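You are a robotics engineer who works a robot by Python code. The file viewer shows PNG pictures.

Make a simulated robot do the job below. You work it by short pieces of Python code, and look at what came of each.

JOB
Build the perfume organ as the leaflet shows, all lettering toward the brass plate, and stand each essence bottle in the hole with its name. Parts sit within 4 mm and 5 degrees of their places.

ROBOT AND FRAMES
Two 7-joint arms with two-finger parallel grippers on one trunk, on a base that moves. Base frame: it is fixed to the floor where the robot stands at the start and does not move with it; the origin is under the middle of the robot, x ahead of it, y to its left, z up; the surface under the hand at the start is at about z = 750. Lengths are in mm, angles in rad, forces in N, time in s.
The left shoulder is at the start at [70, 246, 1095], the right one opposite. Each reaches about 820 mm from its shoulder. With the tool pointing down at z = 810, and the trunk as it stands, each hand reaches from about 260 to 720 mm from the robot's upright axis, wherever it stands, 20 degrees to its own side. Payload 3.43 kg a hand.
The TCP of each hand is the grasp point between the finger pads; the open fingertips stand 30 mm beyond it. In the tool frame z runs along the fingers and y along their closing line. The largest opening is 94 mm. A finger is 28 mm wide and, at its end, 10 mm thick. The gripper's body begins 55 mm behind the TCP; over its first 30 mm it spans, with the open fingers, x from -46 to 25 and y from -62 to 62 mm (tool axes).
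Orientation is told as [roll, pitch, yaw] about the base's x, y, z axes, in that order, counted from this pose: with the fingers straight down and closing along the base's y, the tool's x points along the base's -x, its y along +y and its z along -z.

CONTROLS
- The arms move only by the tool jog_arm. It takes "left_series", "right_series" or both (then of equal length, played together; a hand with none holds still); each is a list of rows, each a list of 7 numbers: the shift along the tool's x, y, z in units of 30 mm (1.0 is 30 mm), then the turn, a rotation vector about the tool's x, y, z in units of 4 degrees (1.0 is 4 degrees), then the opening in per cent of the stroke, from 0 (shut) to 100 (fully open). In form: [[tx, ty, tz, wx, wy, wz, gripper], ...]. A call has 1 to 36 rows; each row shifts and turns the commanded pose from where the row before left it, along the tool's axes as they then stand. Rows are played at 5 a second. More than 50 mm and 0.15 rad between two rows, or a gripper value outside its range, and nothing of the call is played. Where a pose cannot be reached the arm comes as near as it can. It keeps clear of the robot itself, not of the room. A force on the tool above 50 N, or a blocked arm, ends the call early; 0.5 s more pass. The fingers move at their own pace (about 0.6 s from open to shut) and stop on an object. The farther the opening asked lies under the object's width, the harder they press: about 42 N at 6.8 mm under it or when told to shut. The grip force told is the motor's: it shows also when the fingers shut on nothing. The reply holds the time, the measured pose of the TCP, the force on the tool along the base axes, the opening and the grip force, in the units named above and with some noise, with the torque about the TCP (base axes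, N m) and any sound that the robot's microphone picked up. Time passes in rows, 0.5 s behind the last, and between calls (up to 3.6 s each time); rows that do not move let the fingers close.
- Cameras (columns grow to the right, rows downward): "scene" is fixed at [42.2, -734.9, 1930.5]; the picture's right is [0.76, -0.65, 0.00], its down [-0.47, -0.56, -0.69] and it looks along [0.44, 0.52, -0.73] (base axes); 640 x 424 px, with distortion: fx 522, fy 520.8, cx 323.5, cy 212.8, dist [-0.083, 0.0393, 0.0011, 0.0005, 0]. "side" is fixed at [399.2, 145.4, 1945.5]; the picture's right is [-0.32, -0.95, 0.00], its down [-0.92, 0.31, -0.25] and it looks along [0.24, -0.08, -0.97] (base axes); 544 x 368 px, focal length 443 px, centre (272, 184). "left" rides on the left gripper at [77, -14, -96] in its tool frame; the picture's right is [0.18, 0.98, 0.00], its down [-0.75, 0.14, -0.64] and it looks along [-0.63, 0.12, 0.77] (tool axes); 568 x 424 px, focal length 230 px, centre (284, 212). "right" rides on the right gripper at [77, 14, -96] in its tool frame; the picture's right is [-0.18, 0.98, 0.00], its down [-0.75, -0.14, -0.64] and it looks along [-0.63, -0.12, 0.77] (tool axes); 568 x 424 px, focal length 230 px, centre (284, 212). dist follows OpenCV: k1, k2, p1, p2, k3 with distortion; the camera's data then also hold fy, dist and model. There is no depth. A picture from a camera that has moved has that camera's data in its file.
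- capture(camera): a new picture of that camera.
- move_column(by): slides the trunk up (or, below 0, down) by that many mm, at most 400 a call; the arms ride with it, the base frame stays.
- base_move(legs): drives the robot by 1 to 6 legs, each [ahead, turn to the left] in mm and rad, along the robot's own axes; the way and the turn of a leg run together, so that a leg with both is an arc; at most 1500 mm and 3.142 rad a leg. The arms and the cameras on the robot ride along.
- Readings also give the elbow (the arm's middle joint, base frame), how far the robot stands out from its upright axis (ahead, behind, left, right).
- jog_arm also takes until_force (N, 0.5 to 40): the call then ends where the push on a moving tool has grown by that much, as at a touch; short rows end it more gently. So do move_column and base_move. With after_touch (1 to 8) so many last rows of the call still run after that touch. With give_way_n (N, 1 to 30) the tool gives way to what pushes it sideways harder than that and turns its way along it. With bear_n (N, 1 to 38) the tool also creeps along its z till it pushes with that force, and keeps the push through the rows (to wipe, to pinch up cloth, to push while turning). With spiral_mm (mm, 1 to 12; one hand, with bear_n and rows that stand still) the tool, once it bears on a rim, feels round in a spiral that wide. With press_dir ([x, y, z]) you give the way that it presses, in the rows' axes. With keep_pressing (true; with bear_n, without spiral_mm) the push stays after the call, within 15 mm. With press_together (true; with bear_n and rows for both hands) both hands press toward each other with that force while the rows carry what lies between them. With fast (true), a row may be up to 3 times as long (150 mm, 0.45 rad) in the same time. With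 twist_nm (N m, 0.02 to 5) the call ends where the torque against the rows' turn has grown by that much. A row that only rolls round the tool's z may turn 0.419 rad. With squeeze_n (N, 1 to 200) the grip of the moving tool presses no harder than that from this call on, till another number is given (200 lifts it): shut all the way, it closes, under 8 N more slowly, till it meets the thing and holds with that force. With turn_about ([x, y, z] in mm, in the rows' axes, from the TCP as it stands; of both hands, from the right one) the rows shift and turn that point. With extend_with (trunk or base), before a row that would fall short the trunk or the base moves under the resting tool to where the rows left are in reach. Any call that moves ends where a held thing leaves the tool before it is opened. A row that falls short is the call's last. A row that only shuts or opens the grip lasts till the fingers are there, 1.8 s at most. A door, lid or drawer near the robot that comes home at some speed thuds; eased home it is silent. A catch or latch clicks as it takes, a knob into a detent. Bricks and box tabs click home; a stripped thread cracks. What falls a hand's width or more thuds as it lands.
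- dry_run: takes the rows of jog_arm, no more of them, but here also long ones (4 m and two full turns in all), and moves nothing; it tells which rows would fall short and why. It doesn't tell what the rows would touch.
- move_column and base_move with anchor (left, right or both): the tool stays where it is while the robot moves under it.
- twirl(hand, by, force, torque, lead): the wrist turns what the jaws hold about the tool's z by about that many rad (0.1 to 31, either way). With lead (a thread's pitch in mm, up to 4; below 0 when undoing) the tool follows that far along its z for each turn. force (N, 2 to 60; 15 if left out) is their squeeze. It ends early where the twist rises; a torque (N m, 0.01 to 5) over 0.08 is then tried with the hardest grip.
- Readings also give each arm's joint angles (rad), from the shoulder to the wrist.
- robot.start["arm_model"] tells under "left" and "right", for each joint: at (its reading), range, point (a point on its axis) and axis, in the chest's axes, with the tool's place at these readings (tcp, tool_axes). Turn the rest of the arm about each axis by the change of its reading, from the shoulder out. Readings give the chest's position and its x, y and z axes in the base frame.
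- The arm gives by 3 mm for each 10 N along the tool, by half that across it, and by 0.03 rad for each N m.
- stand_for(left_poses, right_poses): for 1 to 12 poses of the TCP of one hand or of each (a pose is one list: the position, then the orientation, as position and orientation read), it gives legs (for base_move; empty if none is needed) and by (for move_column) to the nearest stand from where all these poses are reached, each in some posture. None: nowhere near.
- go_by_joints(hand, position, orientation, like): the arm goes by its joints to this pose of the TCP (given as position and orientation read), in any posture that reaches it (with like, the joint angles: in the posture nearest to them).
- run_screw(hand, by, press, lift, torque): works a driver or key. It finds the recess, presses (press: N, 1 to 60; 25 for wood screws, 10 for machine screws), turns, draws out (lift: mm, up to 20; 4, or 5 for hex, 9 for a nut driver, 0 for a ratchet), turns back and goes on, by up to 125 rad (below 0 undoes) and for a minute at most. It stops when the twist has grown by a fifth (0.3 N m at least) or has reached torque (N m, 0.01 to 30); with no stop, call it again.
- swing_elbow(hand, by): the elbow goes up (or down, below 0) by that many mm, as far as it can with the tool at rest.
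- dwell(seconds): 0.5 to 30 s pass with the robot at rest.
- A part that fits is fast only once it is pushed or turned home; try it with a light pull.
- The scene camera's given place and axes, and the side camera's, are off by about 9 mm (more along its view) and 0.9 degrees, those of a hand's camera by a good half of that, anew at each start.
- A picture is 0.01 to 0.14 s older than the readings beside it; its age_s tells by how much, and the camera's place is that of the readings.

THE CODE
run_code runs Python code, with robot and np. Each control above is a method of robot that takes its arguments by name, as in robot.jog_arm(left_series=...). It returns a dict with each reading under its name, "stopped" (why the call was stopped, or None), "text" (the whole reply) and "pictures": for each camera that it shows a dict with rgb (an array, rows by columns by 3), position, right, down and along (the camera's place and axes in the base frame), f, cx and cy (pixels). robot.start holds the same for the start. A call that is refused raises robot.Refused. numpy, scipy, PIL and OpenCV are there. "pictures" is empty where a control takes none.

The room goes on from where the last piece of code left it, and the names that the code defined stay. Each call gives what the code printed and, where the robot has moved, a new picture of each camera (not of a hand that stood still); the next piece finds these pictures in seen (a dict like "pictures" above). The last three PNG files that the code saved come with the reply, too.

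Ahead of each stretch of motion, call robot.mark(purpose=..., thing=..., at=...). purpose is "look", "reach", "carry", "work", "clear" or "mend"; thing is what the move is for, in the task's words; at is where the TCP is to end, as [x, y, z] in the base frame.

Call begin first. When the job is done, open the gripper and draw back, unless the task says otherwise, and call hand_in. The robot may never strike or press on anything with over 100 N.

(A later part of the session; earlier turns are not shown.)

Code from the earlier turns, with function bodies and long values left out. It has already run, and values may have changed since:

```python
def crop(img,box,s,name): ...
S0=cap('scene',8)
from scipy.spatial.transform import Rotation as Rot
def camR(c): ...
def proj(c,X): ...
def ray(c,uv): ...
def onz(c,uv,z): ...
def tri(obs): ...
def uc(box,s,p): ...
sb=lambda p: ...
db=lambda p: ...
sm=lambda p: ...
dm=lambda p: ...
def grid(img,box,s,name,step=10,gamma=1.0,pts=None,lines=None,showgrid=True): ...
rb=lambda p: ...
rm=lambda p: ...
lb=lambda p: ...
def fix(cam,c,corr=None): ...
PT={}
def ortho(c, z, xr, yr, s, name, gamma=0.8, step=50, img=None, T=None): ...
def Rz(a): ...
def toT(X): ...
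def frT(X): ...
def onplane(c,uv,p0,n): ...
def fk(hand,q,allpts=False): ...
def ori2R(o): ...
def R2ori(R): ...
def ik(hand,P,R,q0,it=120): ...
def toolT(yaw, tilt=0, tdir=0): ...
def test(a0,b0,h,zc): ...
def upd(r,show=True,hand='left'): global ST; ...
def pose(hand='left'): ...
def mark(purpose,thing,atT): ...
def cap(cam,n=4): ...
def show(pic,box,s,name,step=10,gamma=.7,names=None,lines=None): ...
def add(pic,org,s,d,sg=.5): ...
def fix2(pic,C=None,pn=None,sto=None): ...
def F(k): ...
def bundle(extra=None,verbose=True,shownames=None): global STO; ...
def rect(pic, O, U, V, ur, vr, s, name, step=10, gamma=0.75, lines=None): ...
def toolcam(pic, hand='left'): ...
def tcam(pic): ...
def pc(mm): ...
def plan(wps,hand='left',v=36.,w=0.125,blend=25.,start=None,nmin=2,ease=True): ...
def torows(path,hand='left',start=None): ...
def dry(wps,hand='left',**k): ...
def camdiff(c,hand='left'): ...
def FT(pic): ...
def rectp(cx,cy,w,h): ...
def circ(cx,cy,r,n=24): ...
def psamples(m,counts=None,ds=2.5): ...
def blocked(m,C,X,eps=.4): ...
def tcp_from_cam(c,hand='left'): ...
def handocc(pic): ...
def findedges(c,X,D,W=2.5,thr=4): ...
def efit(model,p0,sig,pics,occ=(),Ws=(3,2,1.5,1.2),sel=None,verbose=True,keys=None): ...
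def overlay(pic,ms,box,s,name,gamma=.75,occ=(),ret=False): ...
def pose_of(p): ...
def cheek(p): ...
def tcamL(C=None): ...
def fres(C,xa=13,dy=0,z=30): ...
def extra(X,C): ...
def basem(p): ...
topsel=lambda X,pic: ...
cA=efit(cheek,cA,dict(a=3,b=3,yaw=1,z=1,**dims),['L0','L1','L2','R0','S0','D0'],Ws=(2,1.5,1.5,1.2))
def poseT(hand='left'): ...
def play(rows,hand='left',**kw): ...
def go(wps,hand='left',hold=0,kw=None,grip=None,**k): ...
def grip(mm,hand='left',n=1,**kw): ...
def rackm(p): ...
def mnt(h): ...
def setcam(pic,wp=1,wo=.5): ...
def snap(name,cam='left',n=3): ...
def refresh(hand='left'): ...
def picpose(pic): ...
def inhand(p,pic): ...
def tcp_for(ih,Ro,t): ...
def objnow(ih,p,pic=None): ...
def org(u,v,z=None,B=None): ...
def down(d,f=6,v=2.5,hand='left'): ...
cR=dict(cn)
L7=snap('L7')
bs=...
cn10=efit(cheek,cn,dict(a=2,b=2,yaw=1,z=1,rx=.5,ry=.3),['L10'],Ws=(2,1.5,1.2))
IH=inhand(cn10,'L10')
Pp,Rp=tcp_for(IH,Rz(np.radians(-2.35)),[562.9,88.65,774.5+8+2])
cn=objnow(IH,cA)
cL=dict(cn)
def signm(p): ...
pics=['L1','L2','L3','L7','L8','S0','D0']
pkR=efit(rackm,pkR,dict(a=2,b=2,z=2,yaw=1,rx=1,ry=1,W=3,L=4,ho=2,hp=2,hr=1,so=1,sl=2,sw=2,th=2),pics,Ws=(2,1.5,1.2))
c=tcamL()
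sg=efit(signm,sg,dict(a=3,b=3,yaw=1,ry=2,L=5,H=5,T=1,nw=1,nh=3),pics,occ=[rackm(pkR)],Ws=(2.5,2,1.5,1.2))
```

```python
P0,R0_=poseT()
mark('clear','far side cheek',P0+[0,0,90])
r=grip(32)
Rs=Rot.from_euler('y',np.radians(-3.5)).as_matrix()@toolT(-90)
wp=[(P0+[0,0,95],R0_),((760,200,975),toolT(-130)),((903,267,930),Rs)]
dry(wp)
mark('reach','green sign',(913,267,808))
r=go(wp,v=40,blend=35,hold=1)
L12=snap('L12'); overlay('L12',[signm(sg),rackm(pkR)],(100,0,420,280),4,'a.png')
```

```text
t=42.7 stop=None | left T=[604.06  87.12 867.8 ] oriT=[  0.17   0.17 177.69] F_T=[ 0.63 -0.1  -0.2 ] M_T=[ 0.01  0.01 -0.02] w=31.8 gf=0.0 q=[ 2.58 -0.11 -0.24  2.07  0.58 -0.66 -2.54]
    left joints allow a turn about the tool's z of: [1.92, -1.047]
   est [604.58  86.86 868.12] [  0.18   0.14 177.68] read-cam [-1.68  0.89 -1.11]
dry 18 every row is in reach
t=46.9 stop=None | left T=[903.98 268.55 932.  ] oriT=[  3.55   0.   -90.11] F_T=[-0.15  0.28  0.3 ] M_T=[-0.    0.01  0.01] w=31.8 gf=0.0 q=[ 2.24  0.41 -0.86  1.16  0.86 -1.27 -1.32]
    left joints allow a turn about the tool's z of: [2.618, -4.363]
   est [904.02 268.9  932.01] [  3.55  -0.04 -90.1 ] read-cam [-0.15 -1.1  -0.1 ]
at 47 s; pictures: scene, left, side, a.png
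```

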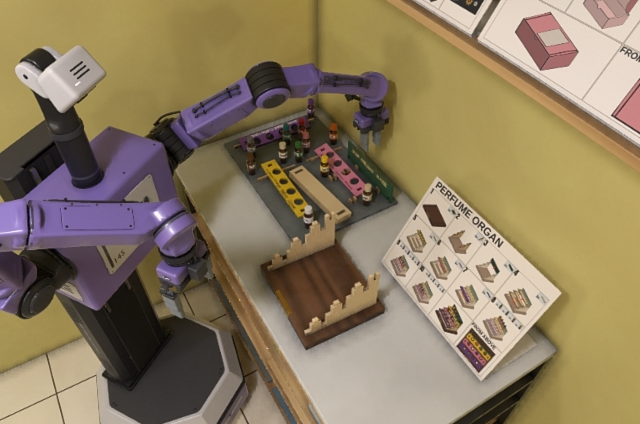

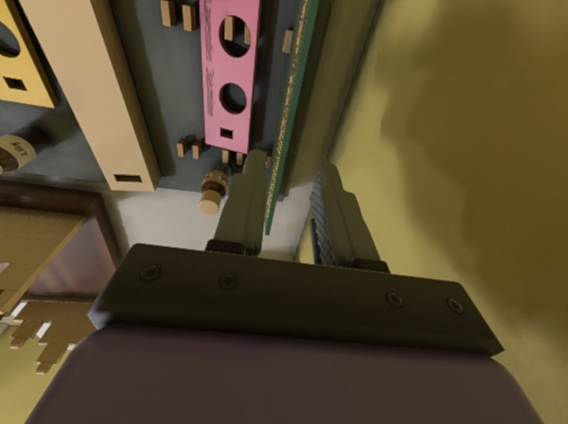

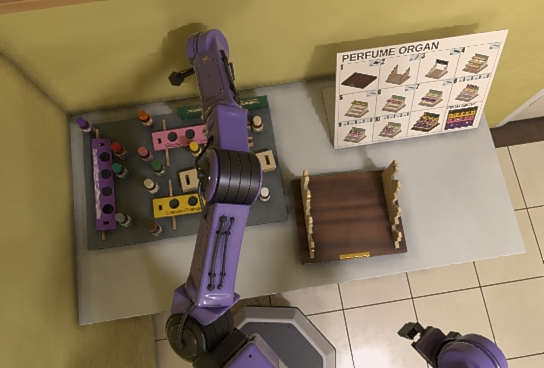

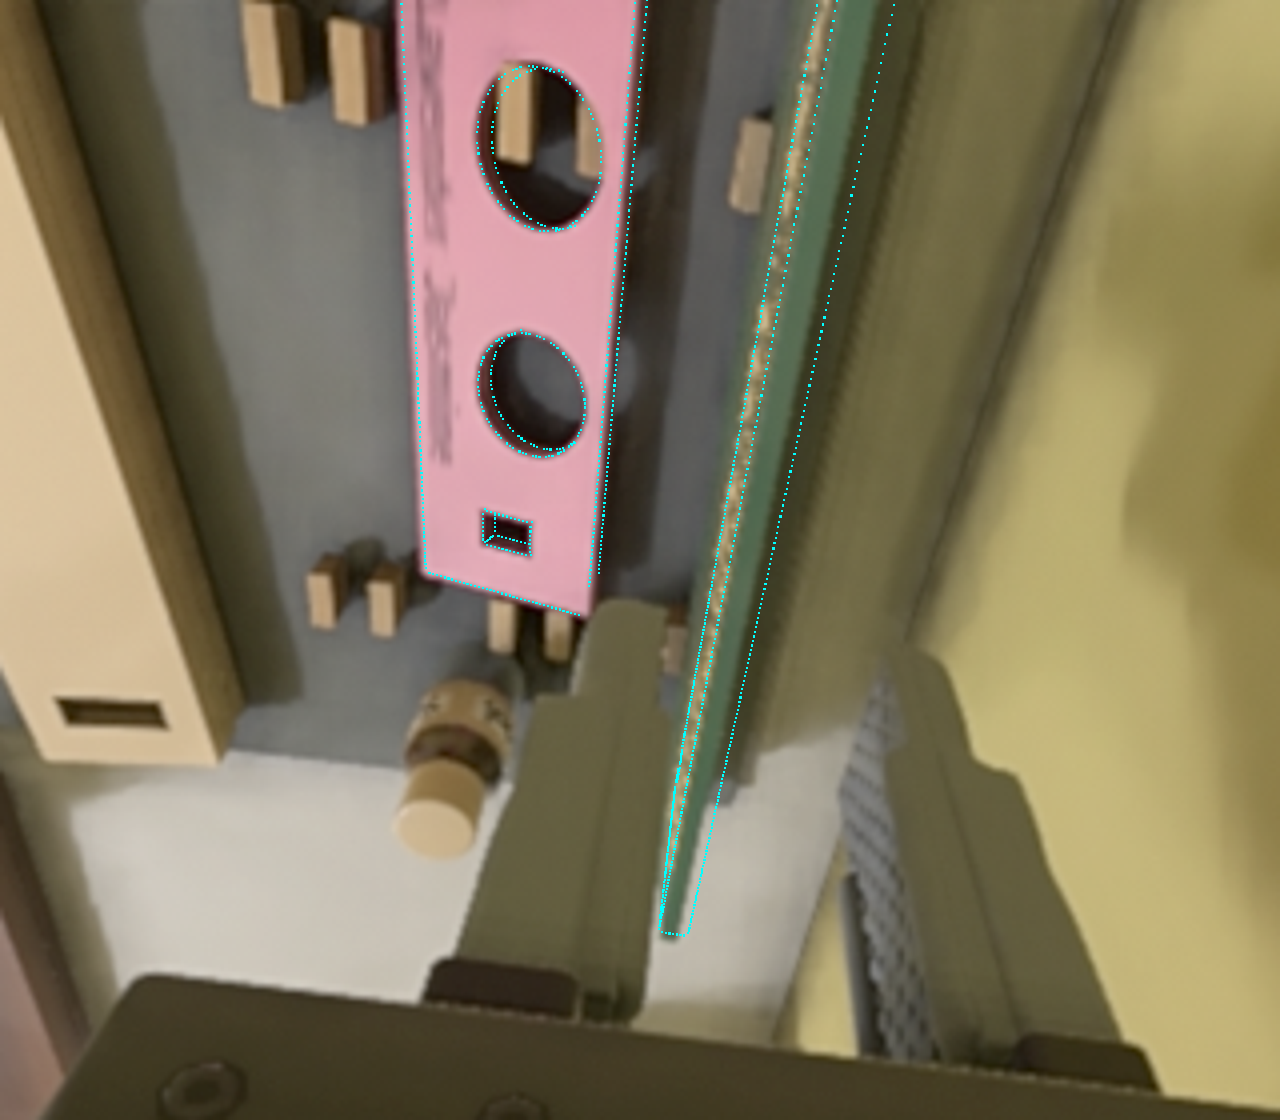

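```python
sg.update(a=910,ry=0,T=6,H=79,nw=10,nh=16,z=754)
pics=['L1','L2','L3','L7','L8','L12','S0','D0']
sg=efit(signm,sg,dict(a=3,b=3,yaw=1,ry=2,L=3,H=3,T=1,nw=1,nh=3),pics,occ=[rackm(pkR)],Ws=(2,1.5,1.2,1))
overlay('L12',[signm(sg)],(250,0,350,245),5,'a.png',gamma=.6); overlay('L7',[signm(sg)],(0,150,200,230),6,'b.png',gamma=.6)
rect('L7',[sg['a']-3,sg['b'],754],[0,-1,0],[0,0,1],(-135,135),(-10,90),4.5,'c.png',gamma=.6)
print([onz(FT('L12'),uv,750) for uv in[(383,2),(329,155),(294,258)]])
```

```text
a=910.20(0.13) b=267.73(0.12) yaw=-0.07(0.04) ry=-0.37(0.10) L=249.88(0.27) H=78.80(0.09) T=5.86(0.09) nw=10.28(0.47) nh=16.65(0.98) | [('L1', 171, 0.06), ('L2', 148, 0.34), ('L3', 71, 0.22), ('L7', 270, 0.15), ('L8', 42, 0.28), ('L12', 221, 0.12), ('S0', 378, 0.06), ('D0', 349, 0.06)]
[array([983.48, 370.82, 750.  ]), array([981.78, 218.14, 750.  ]), array([981.95,  -0.02, 750.  ])]
at 47 s; pictures: a.png, b.png, c.png
```

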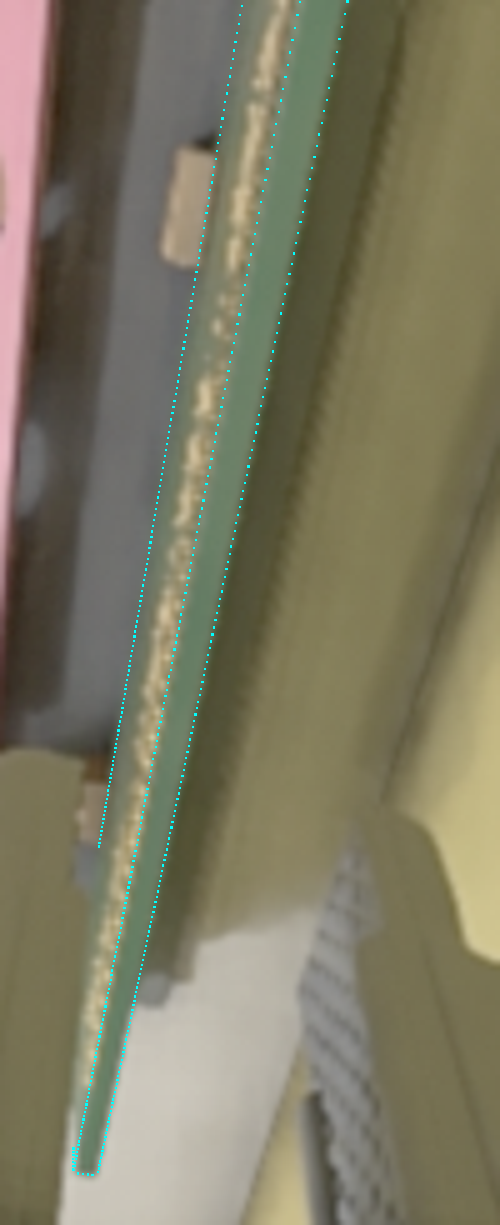

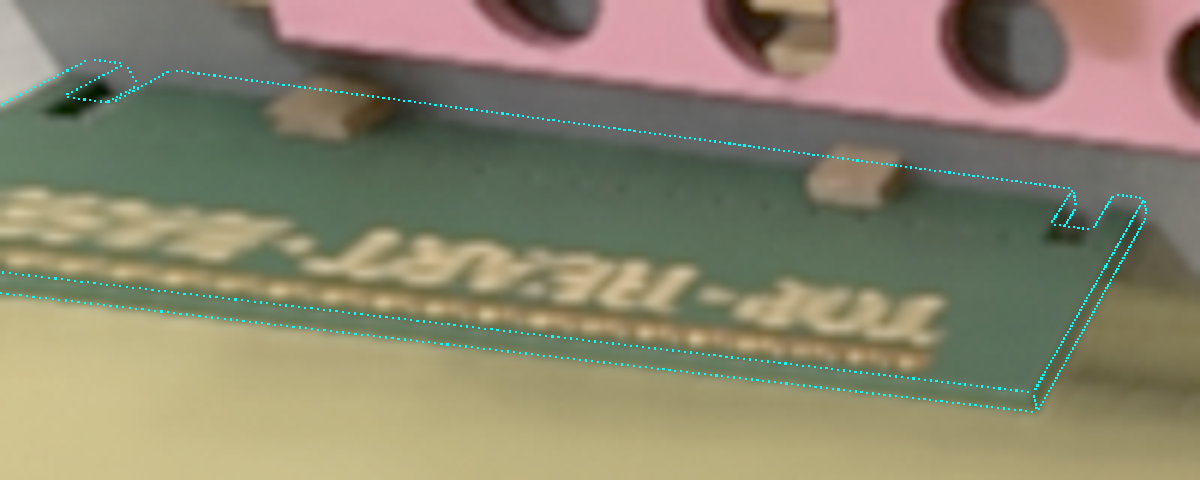

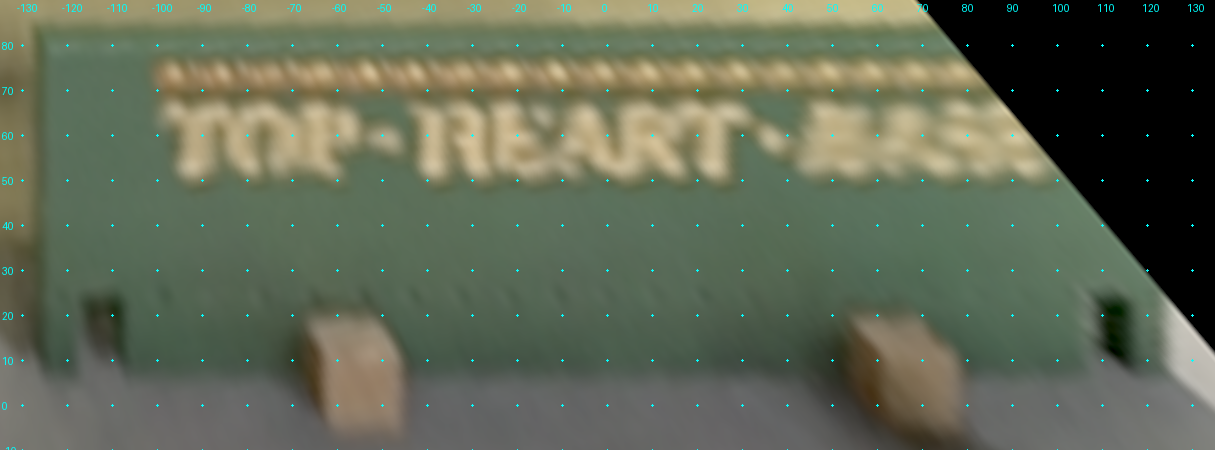

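```python
sg.update(nh=24)
Pg=np.array([909.9,267.7,811]); Rg=toolT(-90.07)
r=go([(Pg+[0,0,62],Rg,28),(Pg,Rg,26)],v=28,blend=12,hold=1)
L13=snap('L13'); sg13=efit(signm,sg,dict(a=2,yaw=.5,ry=.5),['L13'],Ws=(3,2,1.5,1.2)); ih=inhand(sg13,'L13'); print(ih[1])
pk13=efit(rackm,pkR,dict(a=2,b=2,z=2),['L13'],Ws=(3,2,1.5,1.2))
if abs(ih[1][1])<1.5:
    r=grip(0); L14=snap('L14'); sg14=efit(signm,sg13,dict(a=2,yaw=.5,ry=.5),['L14'],Ws=(2,1.5,1.2)); print(inhand(sg14,'L14'))
    pk14=efit(rackm,pkR,dict(a=2,b=2,z=2),['L14'],Ws=(3,2,1.5,1.2))
    overlay('L14',[signm(sg14),rackm(pkR)],(130,0,400,270),4,'a.png',gamma=.6)
```

```text
t=48.7 stop=None | left T=[909.81 265.89 809.8 ] oriT=[  0.11   0.17 -90.17] F_T=[ 0.99 -0.44 -0.1 ] M_T=[-0.   -0.04 -0.01] w=26.5 gf=0.1 q=[ 1.92  0.55 -0.69  0.97  0.89 -1.19 -1.34]
    left joints allow a turn about the tool's z of: [2.269, -4.363]
   est [909.87 266.11 810.  ] [  0.08   0.11 -90.18] read-cam [-0.14 -0.62 -0.74]
a=909.45(0.10) yaw=-0.01(0.08) ry=0.24(0.07) | [('L13', 103, 0.12)]
[ 1.51 -0.51 56.  ]
a=850.55(0.06) b=349.25(0.12) z=776.39(0.17) | [('L13', 207, 0.3)]
t=49.2 stop=None | left T=[909.58 266.06 810.2 ] oriT=[ -0.11   0.11 -90.11] F_T=[-1.88  0.29 -0.5 ] M_T=[0.02 0.05 0.02] w=9.4 gf=42.0 q=[ 1.92  0.55 -0.69  0.97  0.89 -1.19 -1.33]
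    left joints allow a turn about the tool's z of: [2.269, -4.363]
   est [909.58 266.26 810.4 ] [ -0.08   0.08 -90.13] read-cam [-0.06 -0.62 -0.73]
a=910.41(0.17) yaw=0.81(0.15) ry=0.05(0.08) | [('L14', 75, 0.18)]
(array([[ 0.02,  1.  ,  0.  ],
       [ 1.  , -0.02, -0.  ],
       [-0.  ,  0.  , -1.  ]]), array([ 1.4,  0.9, 56.4]))
a=850.61(0.06) b=349.32(0.11) z=776.60(0.16) | [('L14', 243, 0.3)]
at 49 s; pictures: scene, left, side, a.png
```

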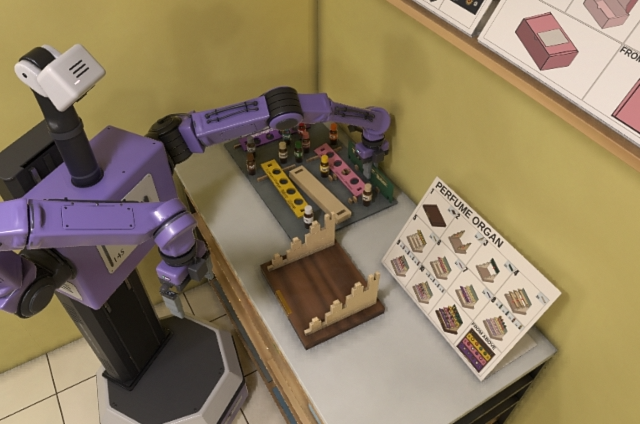

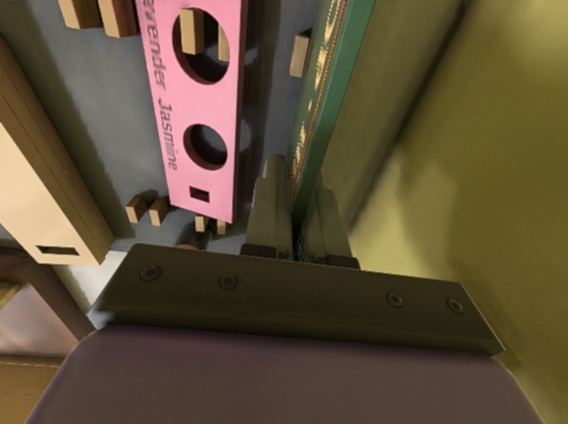

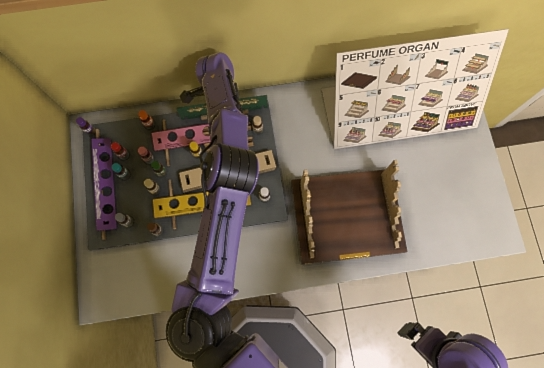

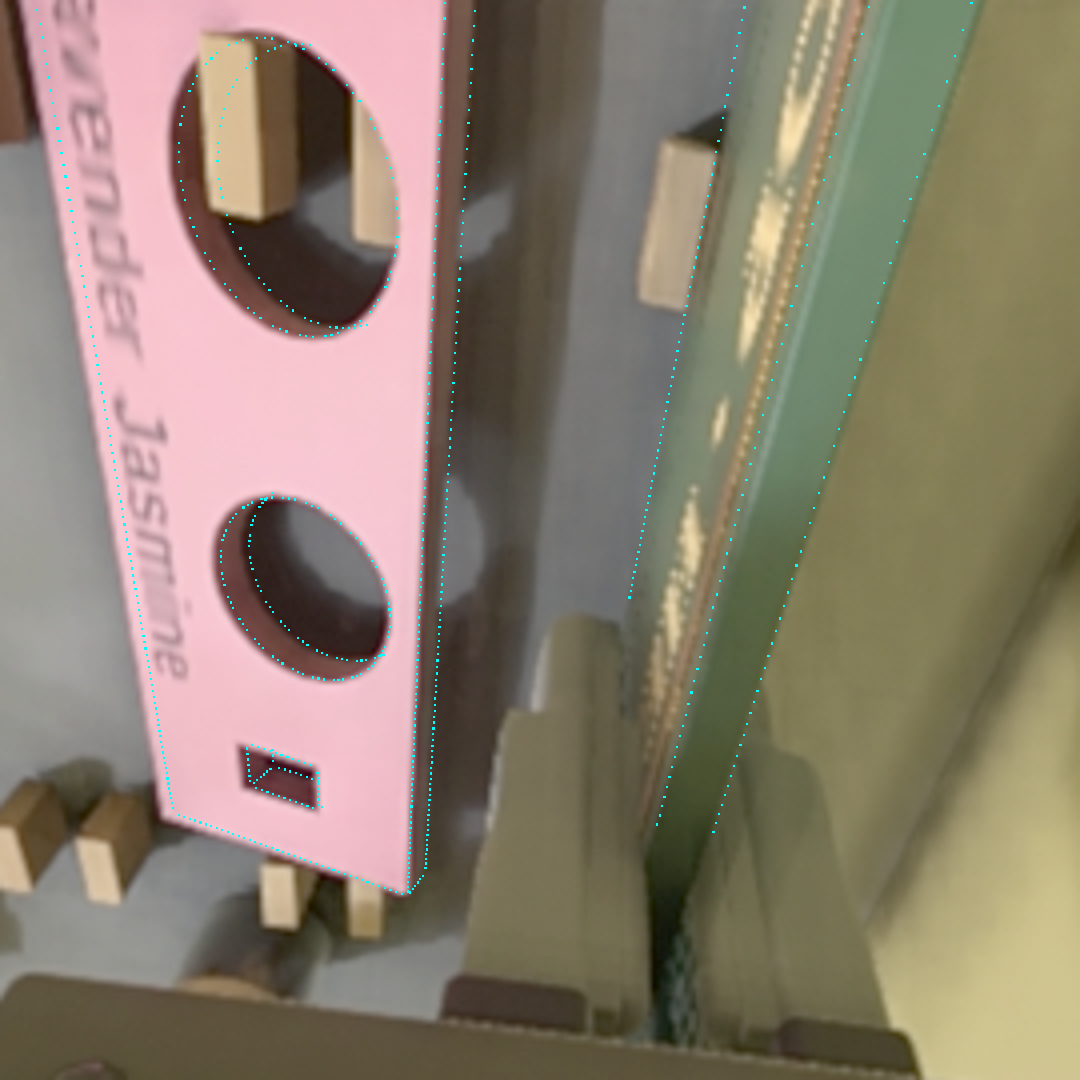

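```python
pics=['L1','L2','L3','L7','L8','L12','L13','S0','D0']
pk0=dict(pkR,W=52,ry=-14,z=774)
pkR=efit(rackm,pk0,dict(a=2,b=2,z=2,yaw=1,rx=1,ry=5,W=3,L=4,ho=2,hp=2,hr=1,so=1,sl=2,sw=2,th=2),pics,Ws=(3,2,1.5,1.2))
for p in ['L1','L2','L7','L8','L12','L13','L14']: efit(rackm,pkR,dict(a=2,b=2,z=.5),[p],Ws=(2,1.5,1.2))
overlay('L13',[rackm(pkR)],(130,0,270,240),4.5,'a.png',gamma=.8)
for p in ['L1','L2','L7','L12']: efit(signm,sg,dict(b=2),[p],Ws=(2,1.5,1.2),sel=lambda X,pic:(np.abs(X[:,0])>124)&(X[:,1]>25))
cR2=efit(cheek,cR,dict(a=1,b=1,rx=1,yaw=.3,z=.5),['L10','L11','L12'],occ=[cheek(cL),basem(bs)],Ws=(2,1.5,1.2),sel=lambda X,pic:X[:,1]>16)
cL2=efit(cheek,cL,dict(a=1,b=1,rx=1,yaw=.3,z=.5),['L12'],occ=[basem(bs)],Ws=(2,1.5,1.2),sel=lambda X,pic:X[:,1]>16)
for c_ in(cR,cR2,cL,cL2):
    R,t=pose_of(c_); print(t+R@[c_['nc'],0,146])
```

```text
a=849.93(0.04) b=347.28(0.04) z=773.09(0.06) yaw=0.49(0.03) rx=0.14(0.05) ry=-15.22(0.12) W=50.33(0.06) L=260.42(0.18) ho=6.08(0.06) hp=49.98(0.05) hr=14.53(0.04) so=0.03(0.13) sl=14.31(0.25) sw=9.45(0.15) th=7.36(0.12) | [('L1', 324, 0.17), ('L2', 281, 0.27), ('L3', 143, 0.26), ('L7', 481, 0.32), ('L8', 370, 0.18), ('L12', 240, 0.45), ('L13', 220, 0.26), ('S0', 537, 0.16), ('D0', 579, 0.06)]
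a=850.30(0.33) b=347.47(0.15) z=772.92(0.37) | [('L1', 322, 0.16)]
a=849.54(0.29) b=347.14(0.10) z=772.93(0.32) | [('L2', 279, 0.07)]
a=850.54(0.16) b=347.58(0.20) z=773.04(0.26) | [('L7', 485, 0.27)]
a=849.86(0.19) b=347.23(0.16) z=773.33(0.21) | [('L8', 371, 0.18)]
a=850.50(0.05) b=347.62(0.12) z=774.06(0.35) | [('L12', 236, 0.08)]
a=849.81(0.04) b=347.20(0.08) z=773.15(0.12) | [('L13', 219, 0.18)]
a=849.85(0.04) b=347.25(0.08) z=773.28(0.12) | [('L14', 260, 0.17)]
b=267.73(2.00) | []
b=267.35(0.23) | [('L2', 20, 0.05)]
b=267.55(0.22) | [('L7', 43, 0.04)]
b=267.35(0.67) | [('L12', 5, 0.45)]
a=552.35(0.22) b=-138.31(0.62) rx=-0.24(0.35) yaw=-3.48(0.30) z=760.17(0.23) | [('L10', 205, 0.32), ('L11', 130, 0.43), ('L12', 39, 0.14)]
a=563.20(0.71) b=88.39(0.82) rx=0.00(0.17) yaw=-2.34(0.29) z=762.67(0.70) | [('L12', 112, 0.07)]
[ 640.92 -138.68  907.04]
[ 640.19 -143.04  906.26]
[651.4   85.05 906.7 ]
[651.58  84.76 908.46]
at 49 s; pictures: a.png
```

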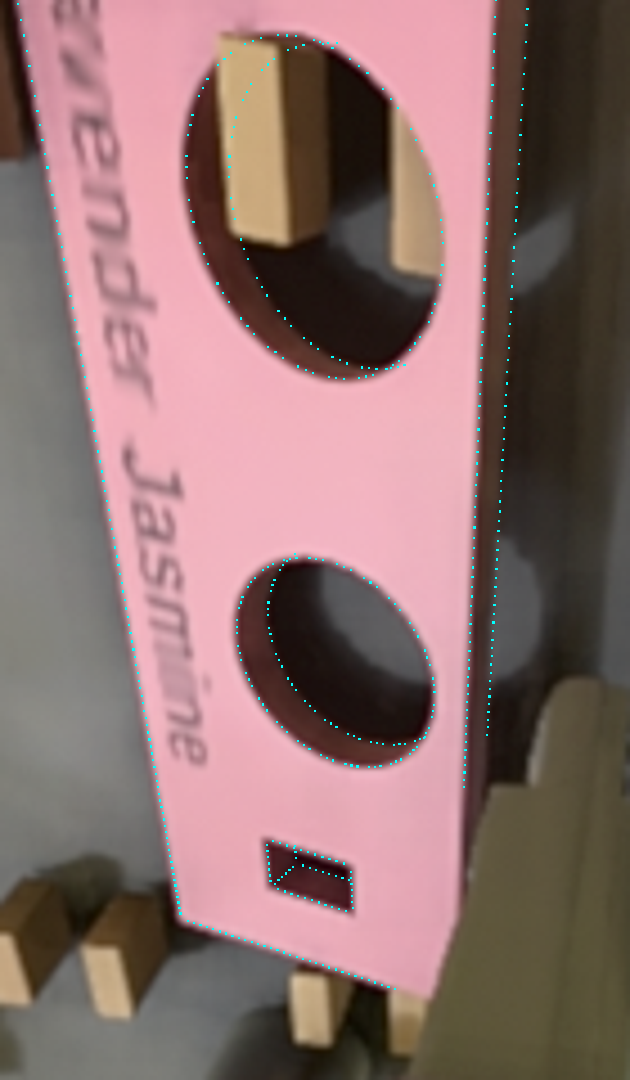

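```python
S2=snap('S2','scene',6); D2=snap('D2','side',6)
def cheekS(p):   # cheek standing in its slot: pivot at its foot
    q=dict(p); R,t=pose_of(p); t=np.r_[org(p['du'],p['side']*112+p['dv'])[:2],p['z']-7]+R@[0,0,7]; q.update(a=t[0],b=t[1],z=t[2]); return cheek(q)
sR=dict(cA,side=-1,du=0,dv=0,yaw=bs['yaw'],rx=0,ry=0,z=761); sL=dict(sR,side=1)
up=lambda X,pic:X[:,1]>16
for ps in(['L10'],['L11'],['L12'],['S2'],['D2']):
    efit(cheekS,sR,dict(du=1,rx=2),ps,occ=[cheekS(sL)],sel=up,Ws=(2,1.5,1.2))
for ps in(['L12'],['S2'],['D2']):
    efit(cheekS,sL,dict(du=1,rx=2),ps,sel=up,Ws=(2,1.5,1.2))
overlay('L11',[cheekS(sR)],(420,100,568,310),5,'a.png',gamma=.6); overlay('S2',[cheekS(sR),cheekS(sL)],None,9,'b.png'); overlay('L12',[cheekS(sR),cheekS(sL)],(0,190,130,385),5,'c.png',gamma=.6)
```

```text
du=-0.42(0.11) rx=0.43(0.13) | [('L10', 200, 0.33)]
du=0.18(0.15) rx=0.10(0.19) | [('L11', 132, 0.43)]
du=-0.23(0.56) rx=0.34(0.91) | [('L12', 39, 0.17)]
du=-0.68(0.31) rx=-0.17(0.20) | [('S2', 501, 0.08)]
du=-0.37(0.31) rx=0.29(0.19) | [('D2', 525, 0.05)]
du=0.26(0.24) rx=0.25(0.17) | [('L12', 114, 0.07)]
du=-0.61(0.32) rx=-0.07(0.26) | [('S2', 501, 0.07)]
du=-0.42(0.44) rx=0.31(0.16) | [('D2', 334, 0.07)]
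at 49 s; pictures: a.png, b.png, c.png
```

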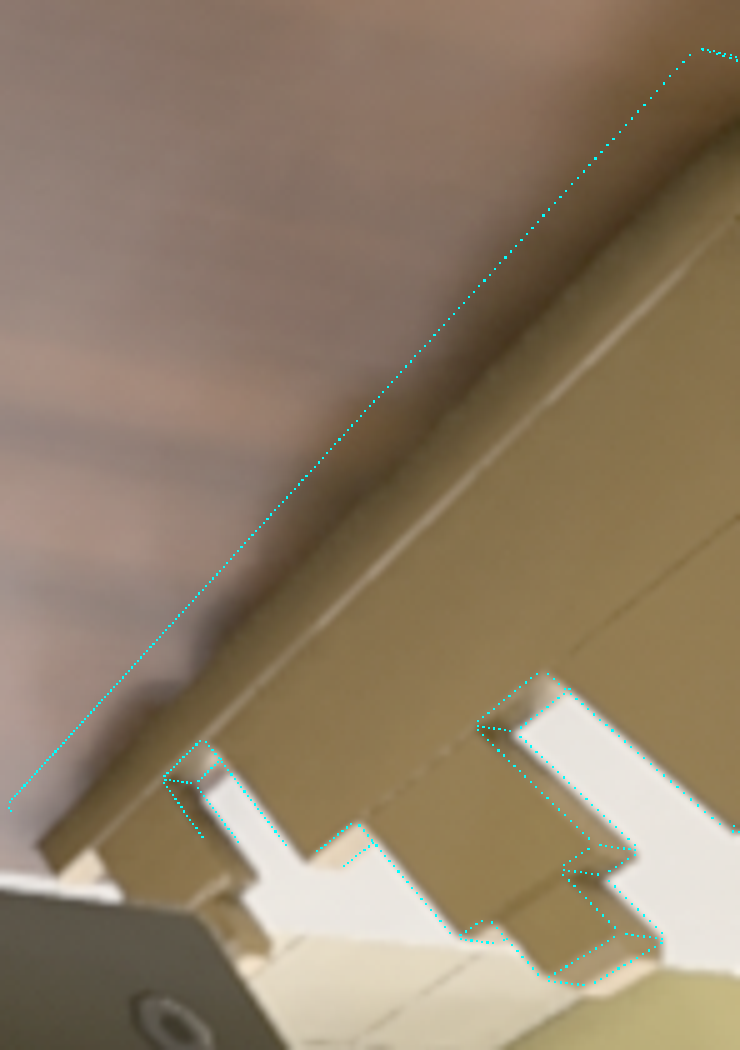

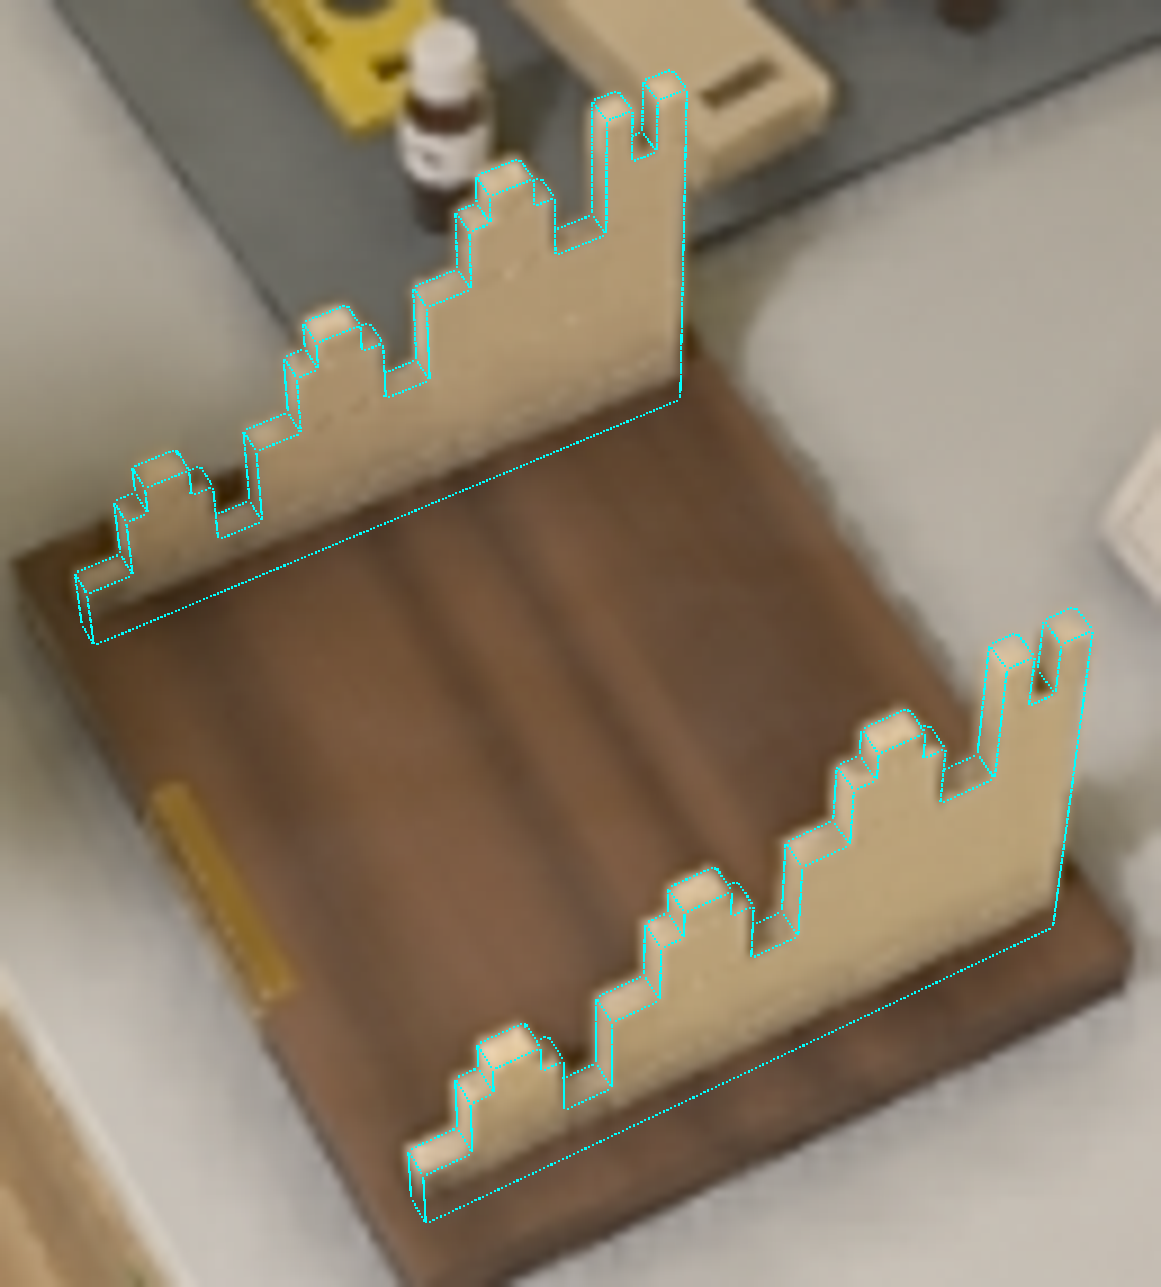

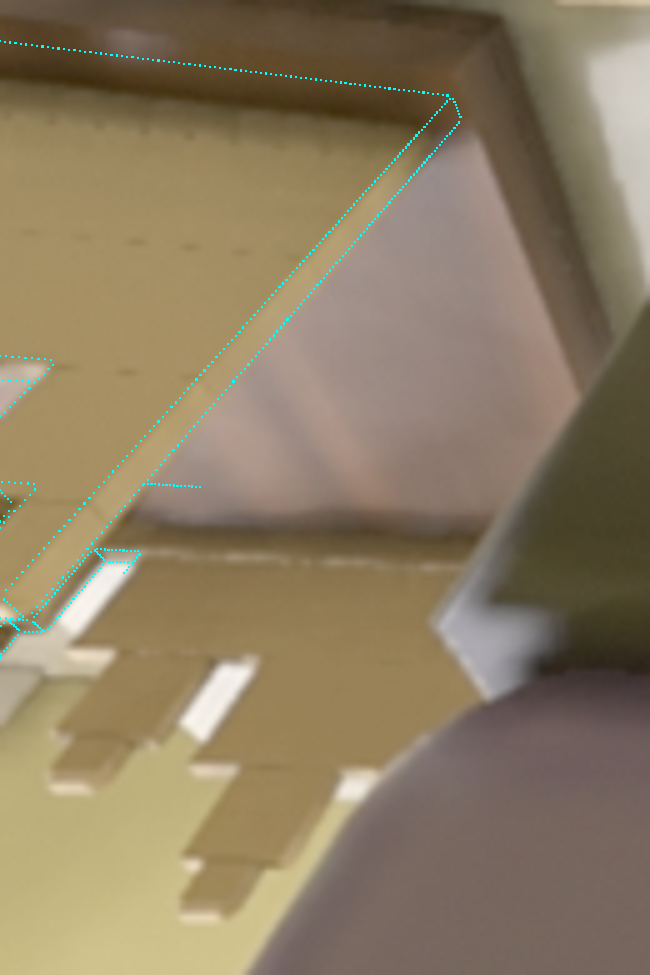

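```python
IH=(np.array([[0,1,0],[1,0,0],[0,0,-1.]]),np.array([1.15,0,56.4]))
Ro=Rz(np.radians(bs['yaw'])); TG=org(88.0,0); print(TG)
Pp,Rp=tcp_for(IH,Ro,np.r_[TG[:2],915]); print(Pp,np.degrees(R2ori(Rp)))
P0,R0_=poseT()
wp=[(P0+[0,0,45],R0_),(P0+[-8,0,105],R0_),((800,215,990),Rp),(Pp+[10,30,28],Rp),(Pp,Rp)]
dry(wp)
mark('carry','green sign into the cheeks\' forks',Pp-[0,0,54])
r=go(wp,v=32,blend=25,hold=1)
L15=snap('L15'); S3=snap('S3','scene',4); sn=objnow(IH,sg,'L15'); print({k:round(float(sn[k]),2) for k in('a','b','z','rx','ry','yaw')})
sn15=efit(signm,sn,dict(a=1,yaw=.5,ry=.5),['L15'],Ws=(2,1.5,1.2))
bs15=efit(basem,bs,dict(a=3,b=3,yaw=1,z=.5),['L15'],sel=topsel,occ=[signm(sn),cheekS(sR),cheekS(sL)],Ws=(2,1.5,1.2)); print(org(88,0,B=bs15))
overlay('L15',[signm(sn),basem(bs),cheekS(sR),cheekS(sL)],(0,0,400,280),3.2,'a.png',gamma=.6); overlay('S3',[signm(sn),cheekS(sR),cheekS(sL)],None,7,'b.png')
```

```text
[646.18 -27.12 774.86]
[646.13 -28.27 971.4 ] [  0.     0.   -92.34]
dry 18 every row is in reach
t=53.7 stop=None | left T=[645.09 -28.31 971.2 ] oriT=[  0.34   0.06 -92.17] F_T=[-0.25  0.26 -0.2 ] M_T=[ 0.    0.   -0.01] w=9.4 gf=41.7 q=[ 2.51 -0.2  -0.27  1.55  0.7  -1.21 -0.61]
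    left joints allow a turn about the tool's z of: [3.491, -0.698]
   est [644.9  -28.09 971.09] [  0.28  -0.04 -92.16] read-cam [ 0.74 -0.6   0.27]
{'a': 645.22, 'b': -26.98, 'z': 914.69, 'rx': -0.04, 'ry': -0.28, 'yaw': -2.16}
a=645.88(0.13) yaw=-2.29(0.11) ry=-0.53(0.06) | [('L15', 80, 0.17)]
a=558.43(0.34) b=-23.34(0.36) yaw=-2.21(0.09) z=774.85(0.49) | [('L15', 141, 0.14)]
[646.37 -26.73 774.85]
at 54 s; pictures: scene, left, side, a.png, b.png
```

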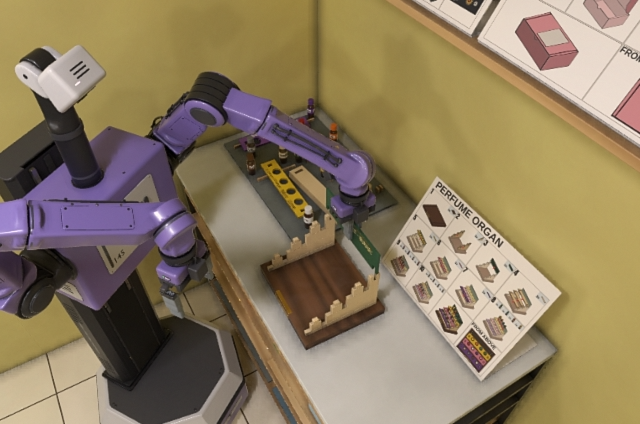

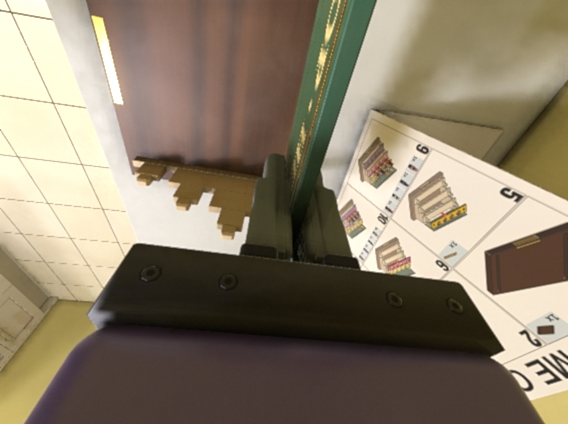

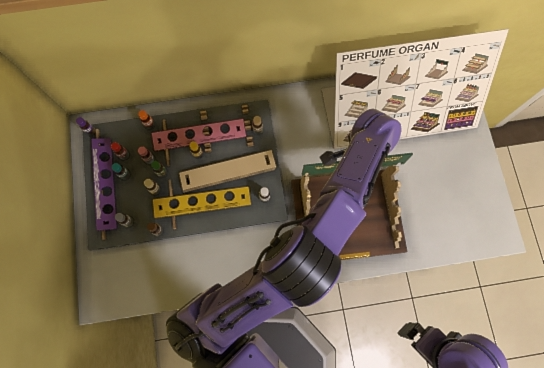

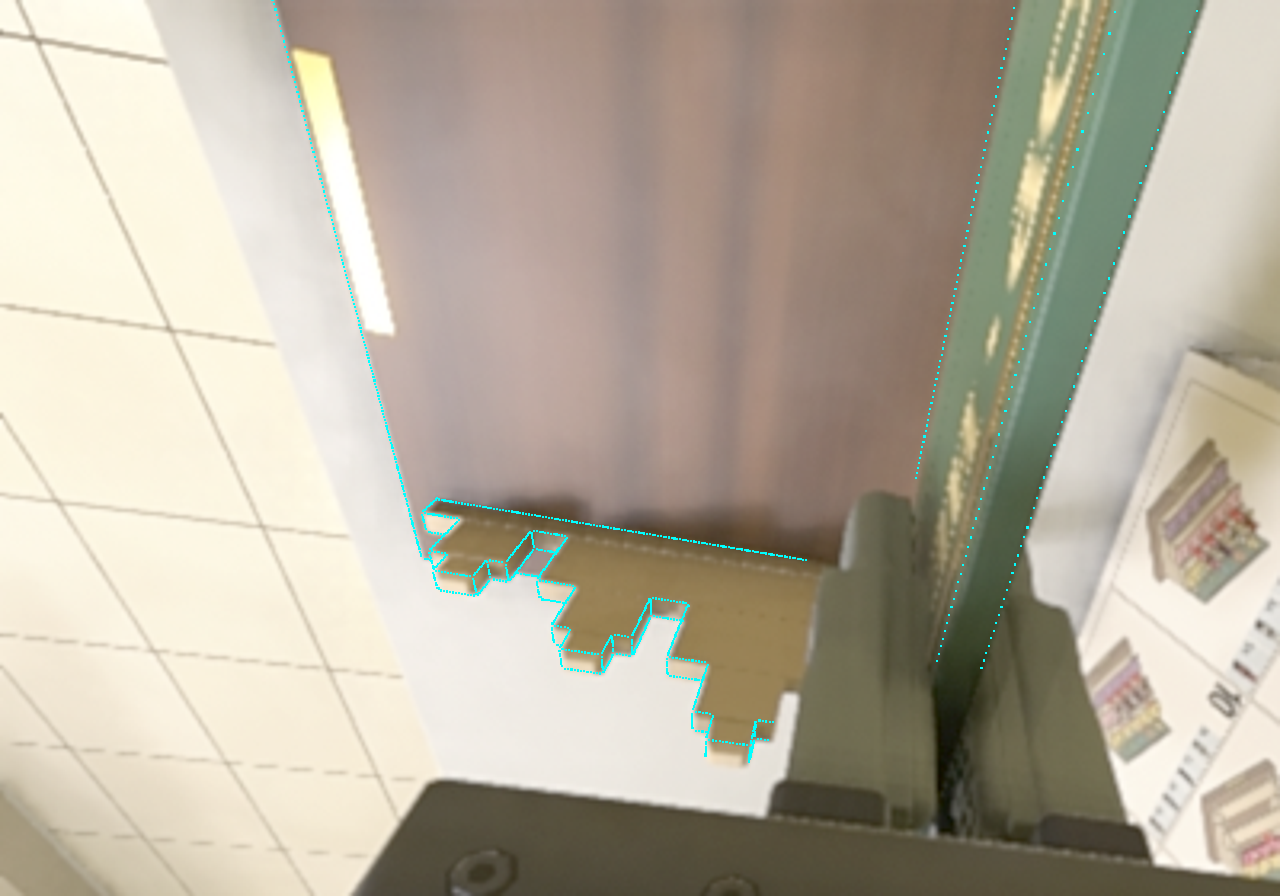

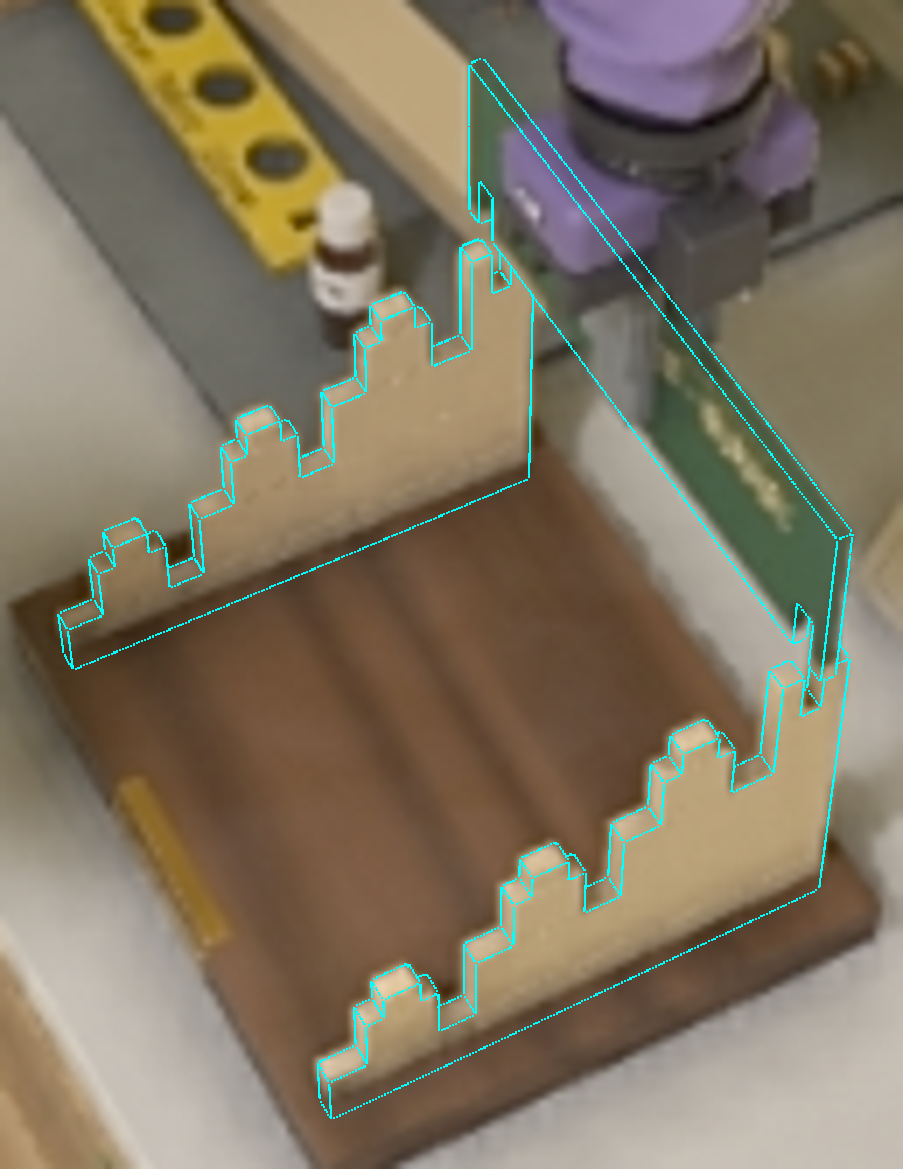

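```python
IH=(IH[0],IH[1]+[0,.25,0])
Pp,Rp=tcp_for(IH,Ro,[646.25,-27.0,912])
r=go([(Pp,Rp),(Pp-[0,0,58],Rp)],v=5,blend=0,ease=False,kw=dict(until_force=7))
sn=objnow(IH,sg); print({k:round(float(sn[k]),2) for k in('a','b','z','rx','ry','yaw')})
L16=snap('L16'); S4=snap('S4','scene',4); overlay('S4',[signm(sn),cheekS(sR),cheekS(sL)],None,7,'b.png')
```

```text
t=57.0 stop=stopped in row 13 (left hand): the force on the tool changed by as much as was asked; the commanded pose now lies on the row's line, as far along as the tool got | left T=[645.69 -28.82 917.9 ] oriT=[  0.29   0.   -92.46] F_T=[2.02 0.65 0.4 ] M_T=[ 0.03 -0.02  0.07] w=9.4 gf=42.1 q=[ 2.41 -0.18 -0.26  1.57  0.67 -1.07 -0.68]
    left joints allow a turn about the tool's z of: [3.491, -1.047] / stopped in row 13 (left hand): the force on the tool changed by as much as was asked; the commanded pose now lies on the row's line, as far along as the tool got
   est [645.97 -28.28 918.19] [  0.28  -0.   -92.57] read-cam [-0.79 -1.76 -0.98]
{'a': 646.55, 'b': -27.16, 'z': 861.8, 'rx': -0.0, 'ry': -0.28, 'yaw': -2.57}
at 57 s; pictures: scene, left, side, b.png
```

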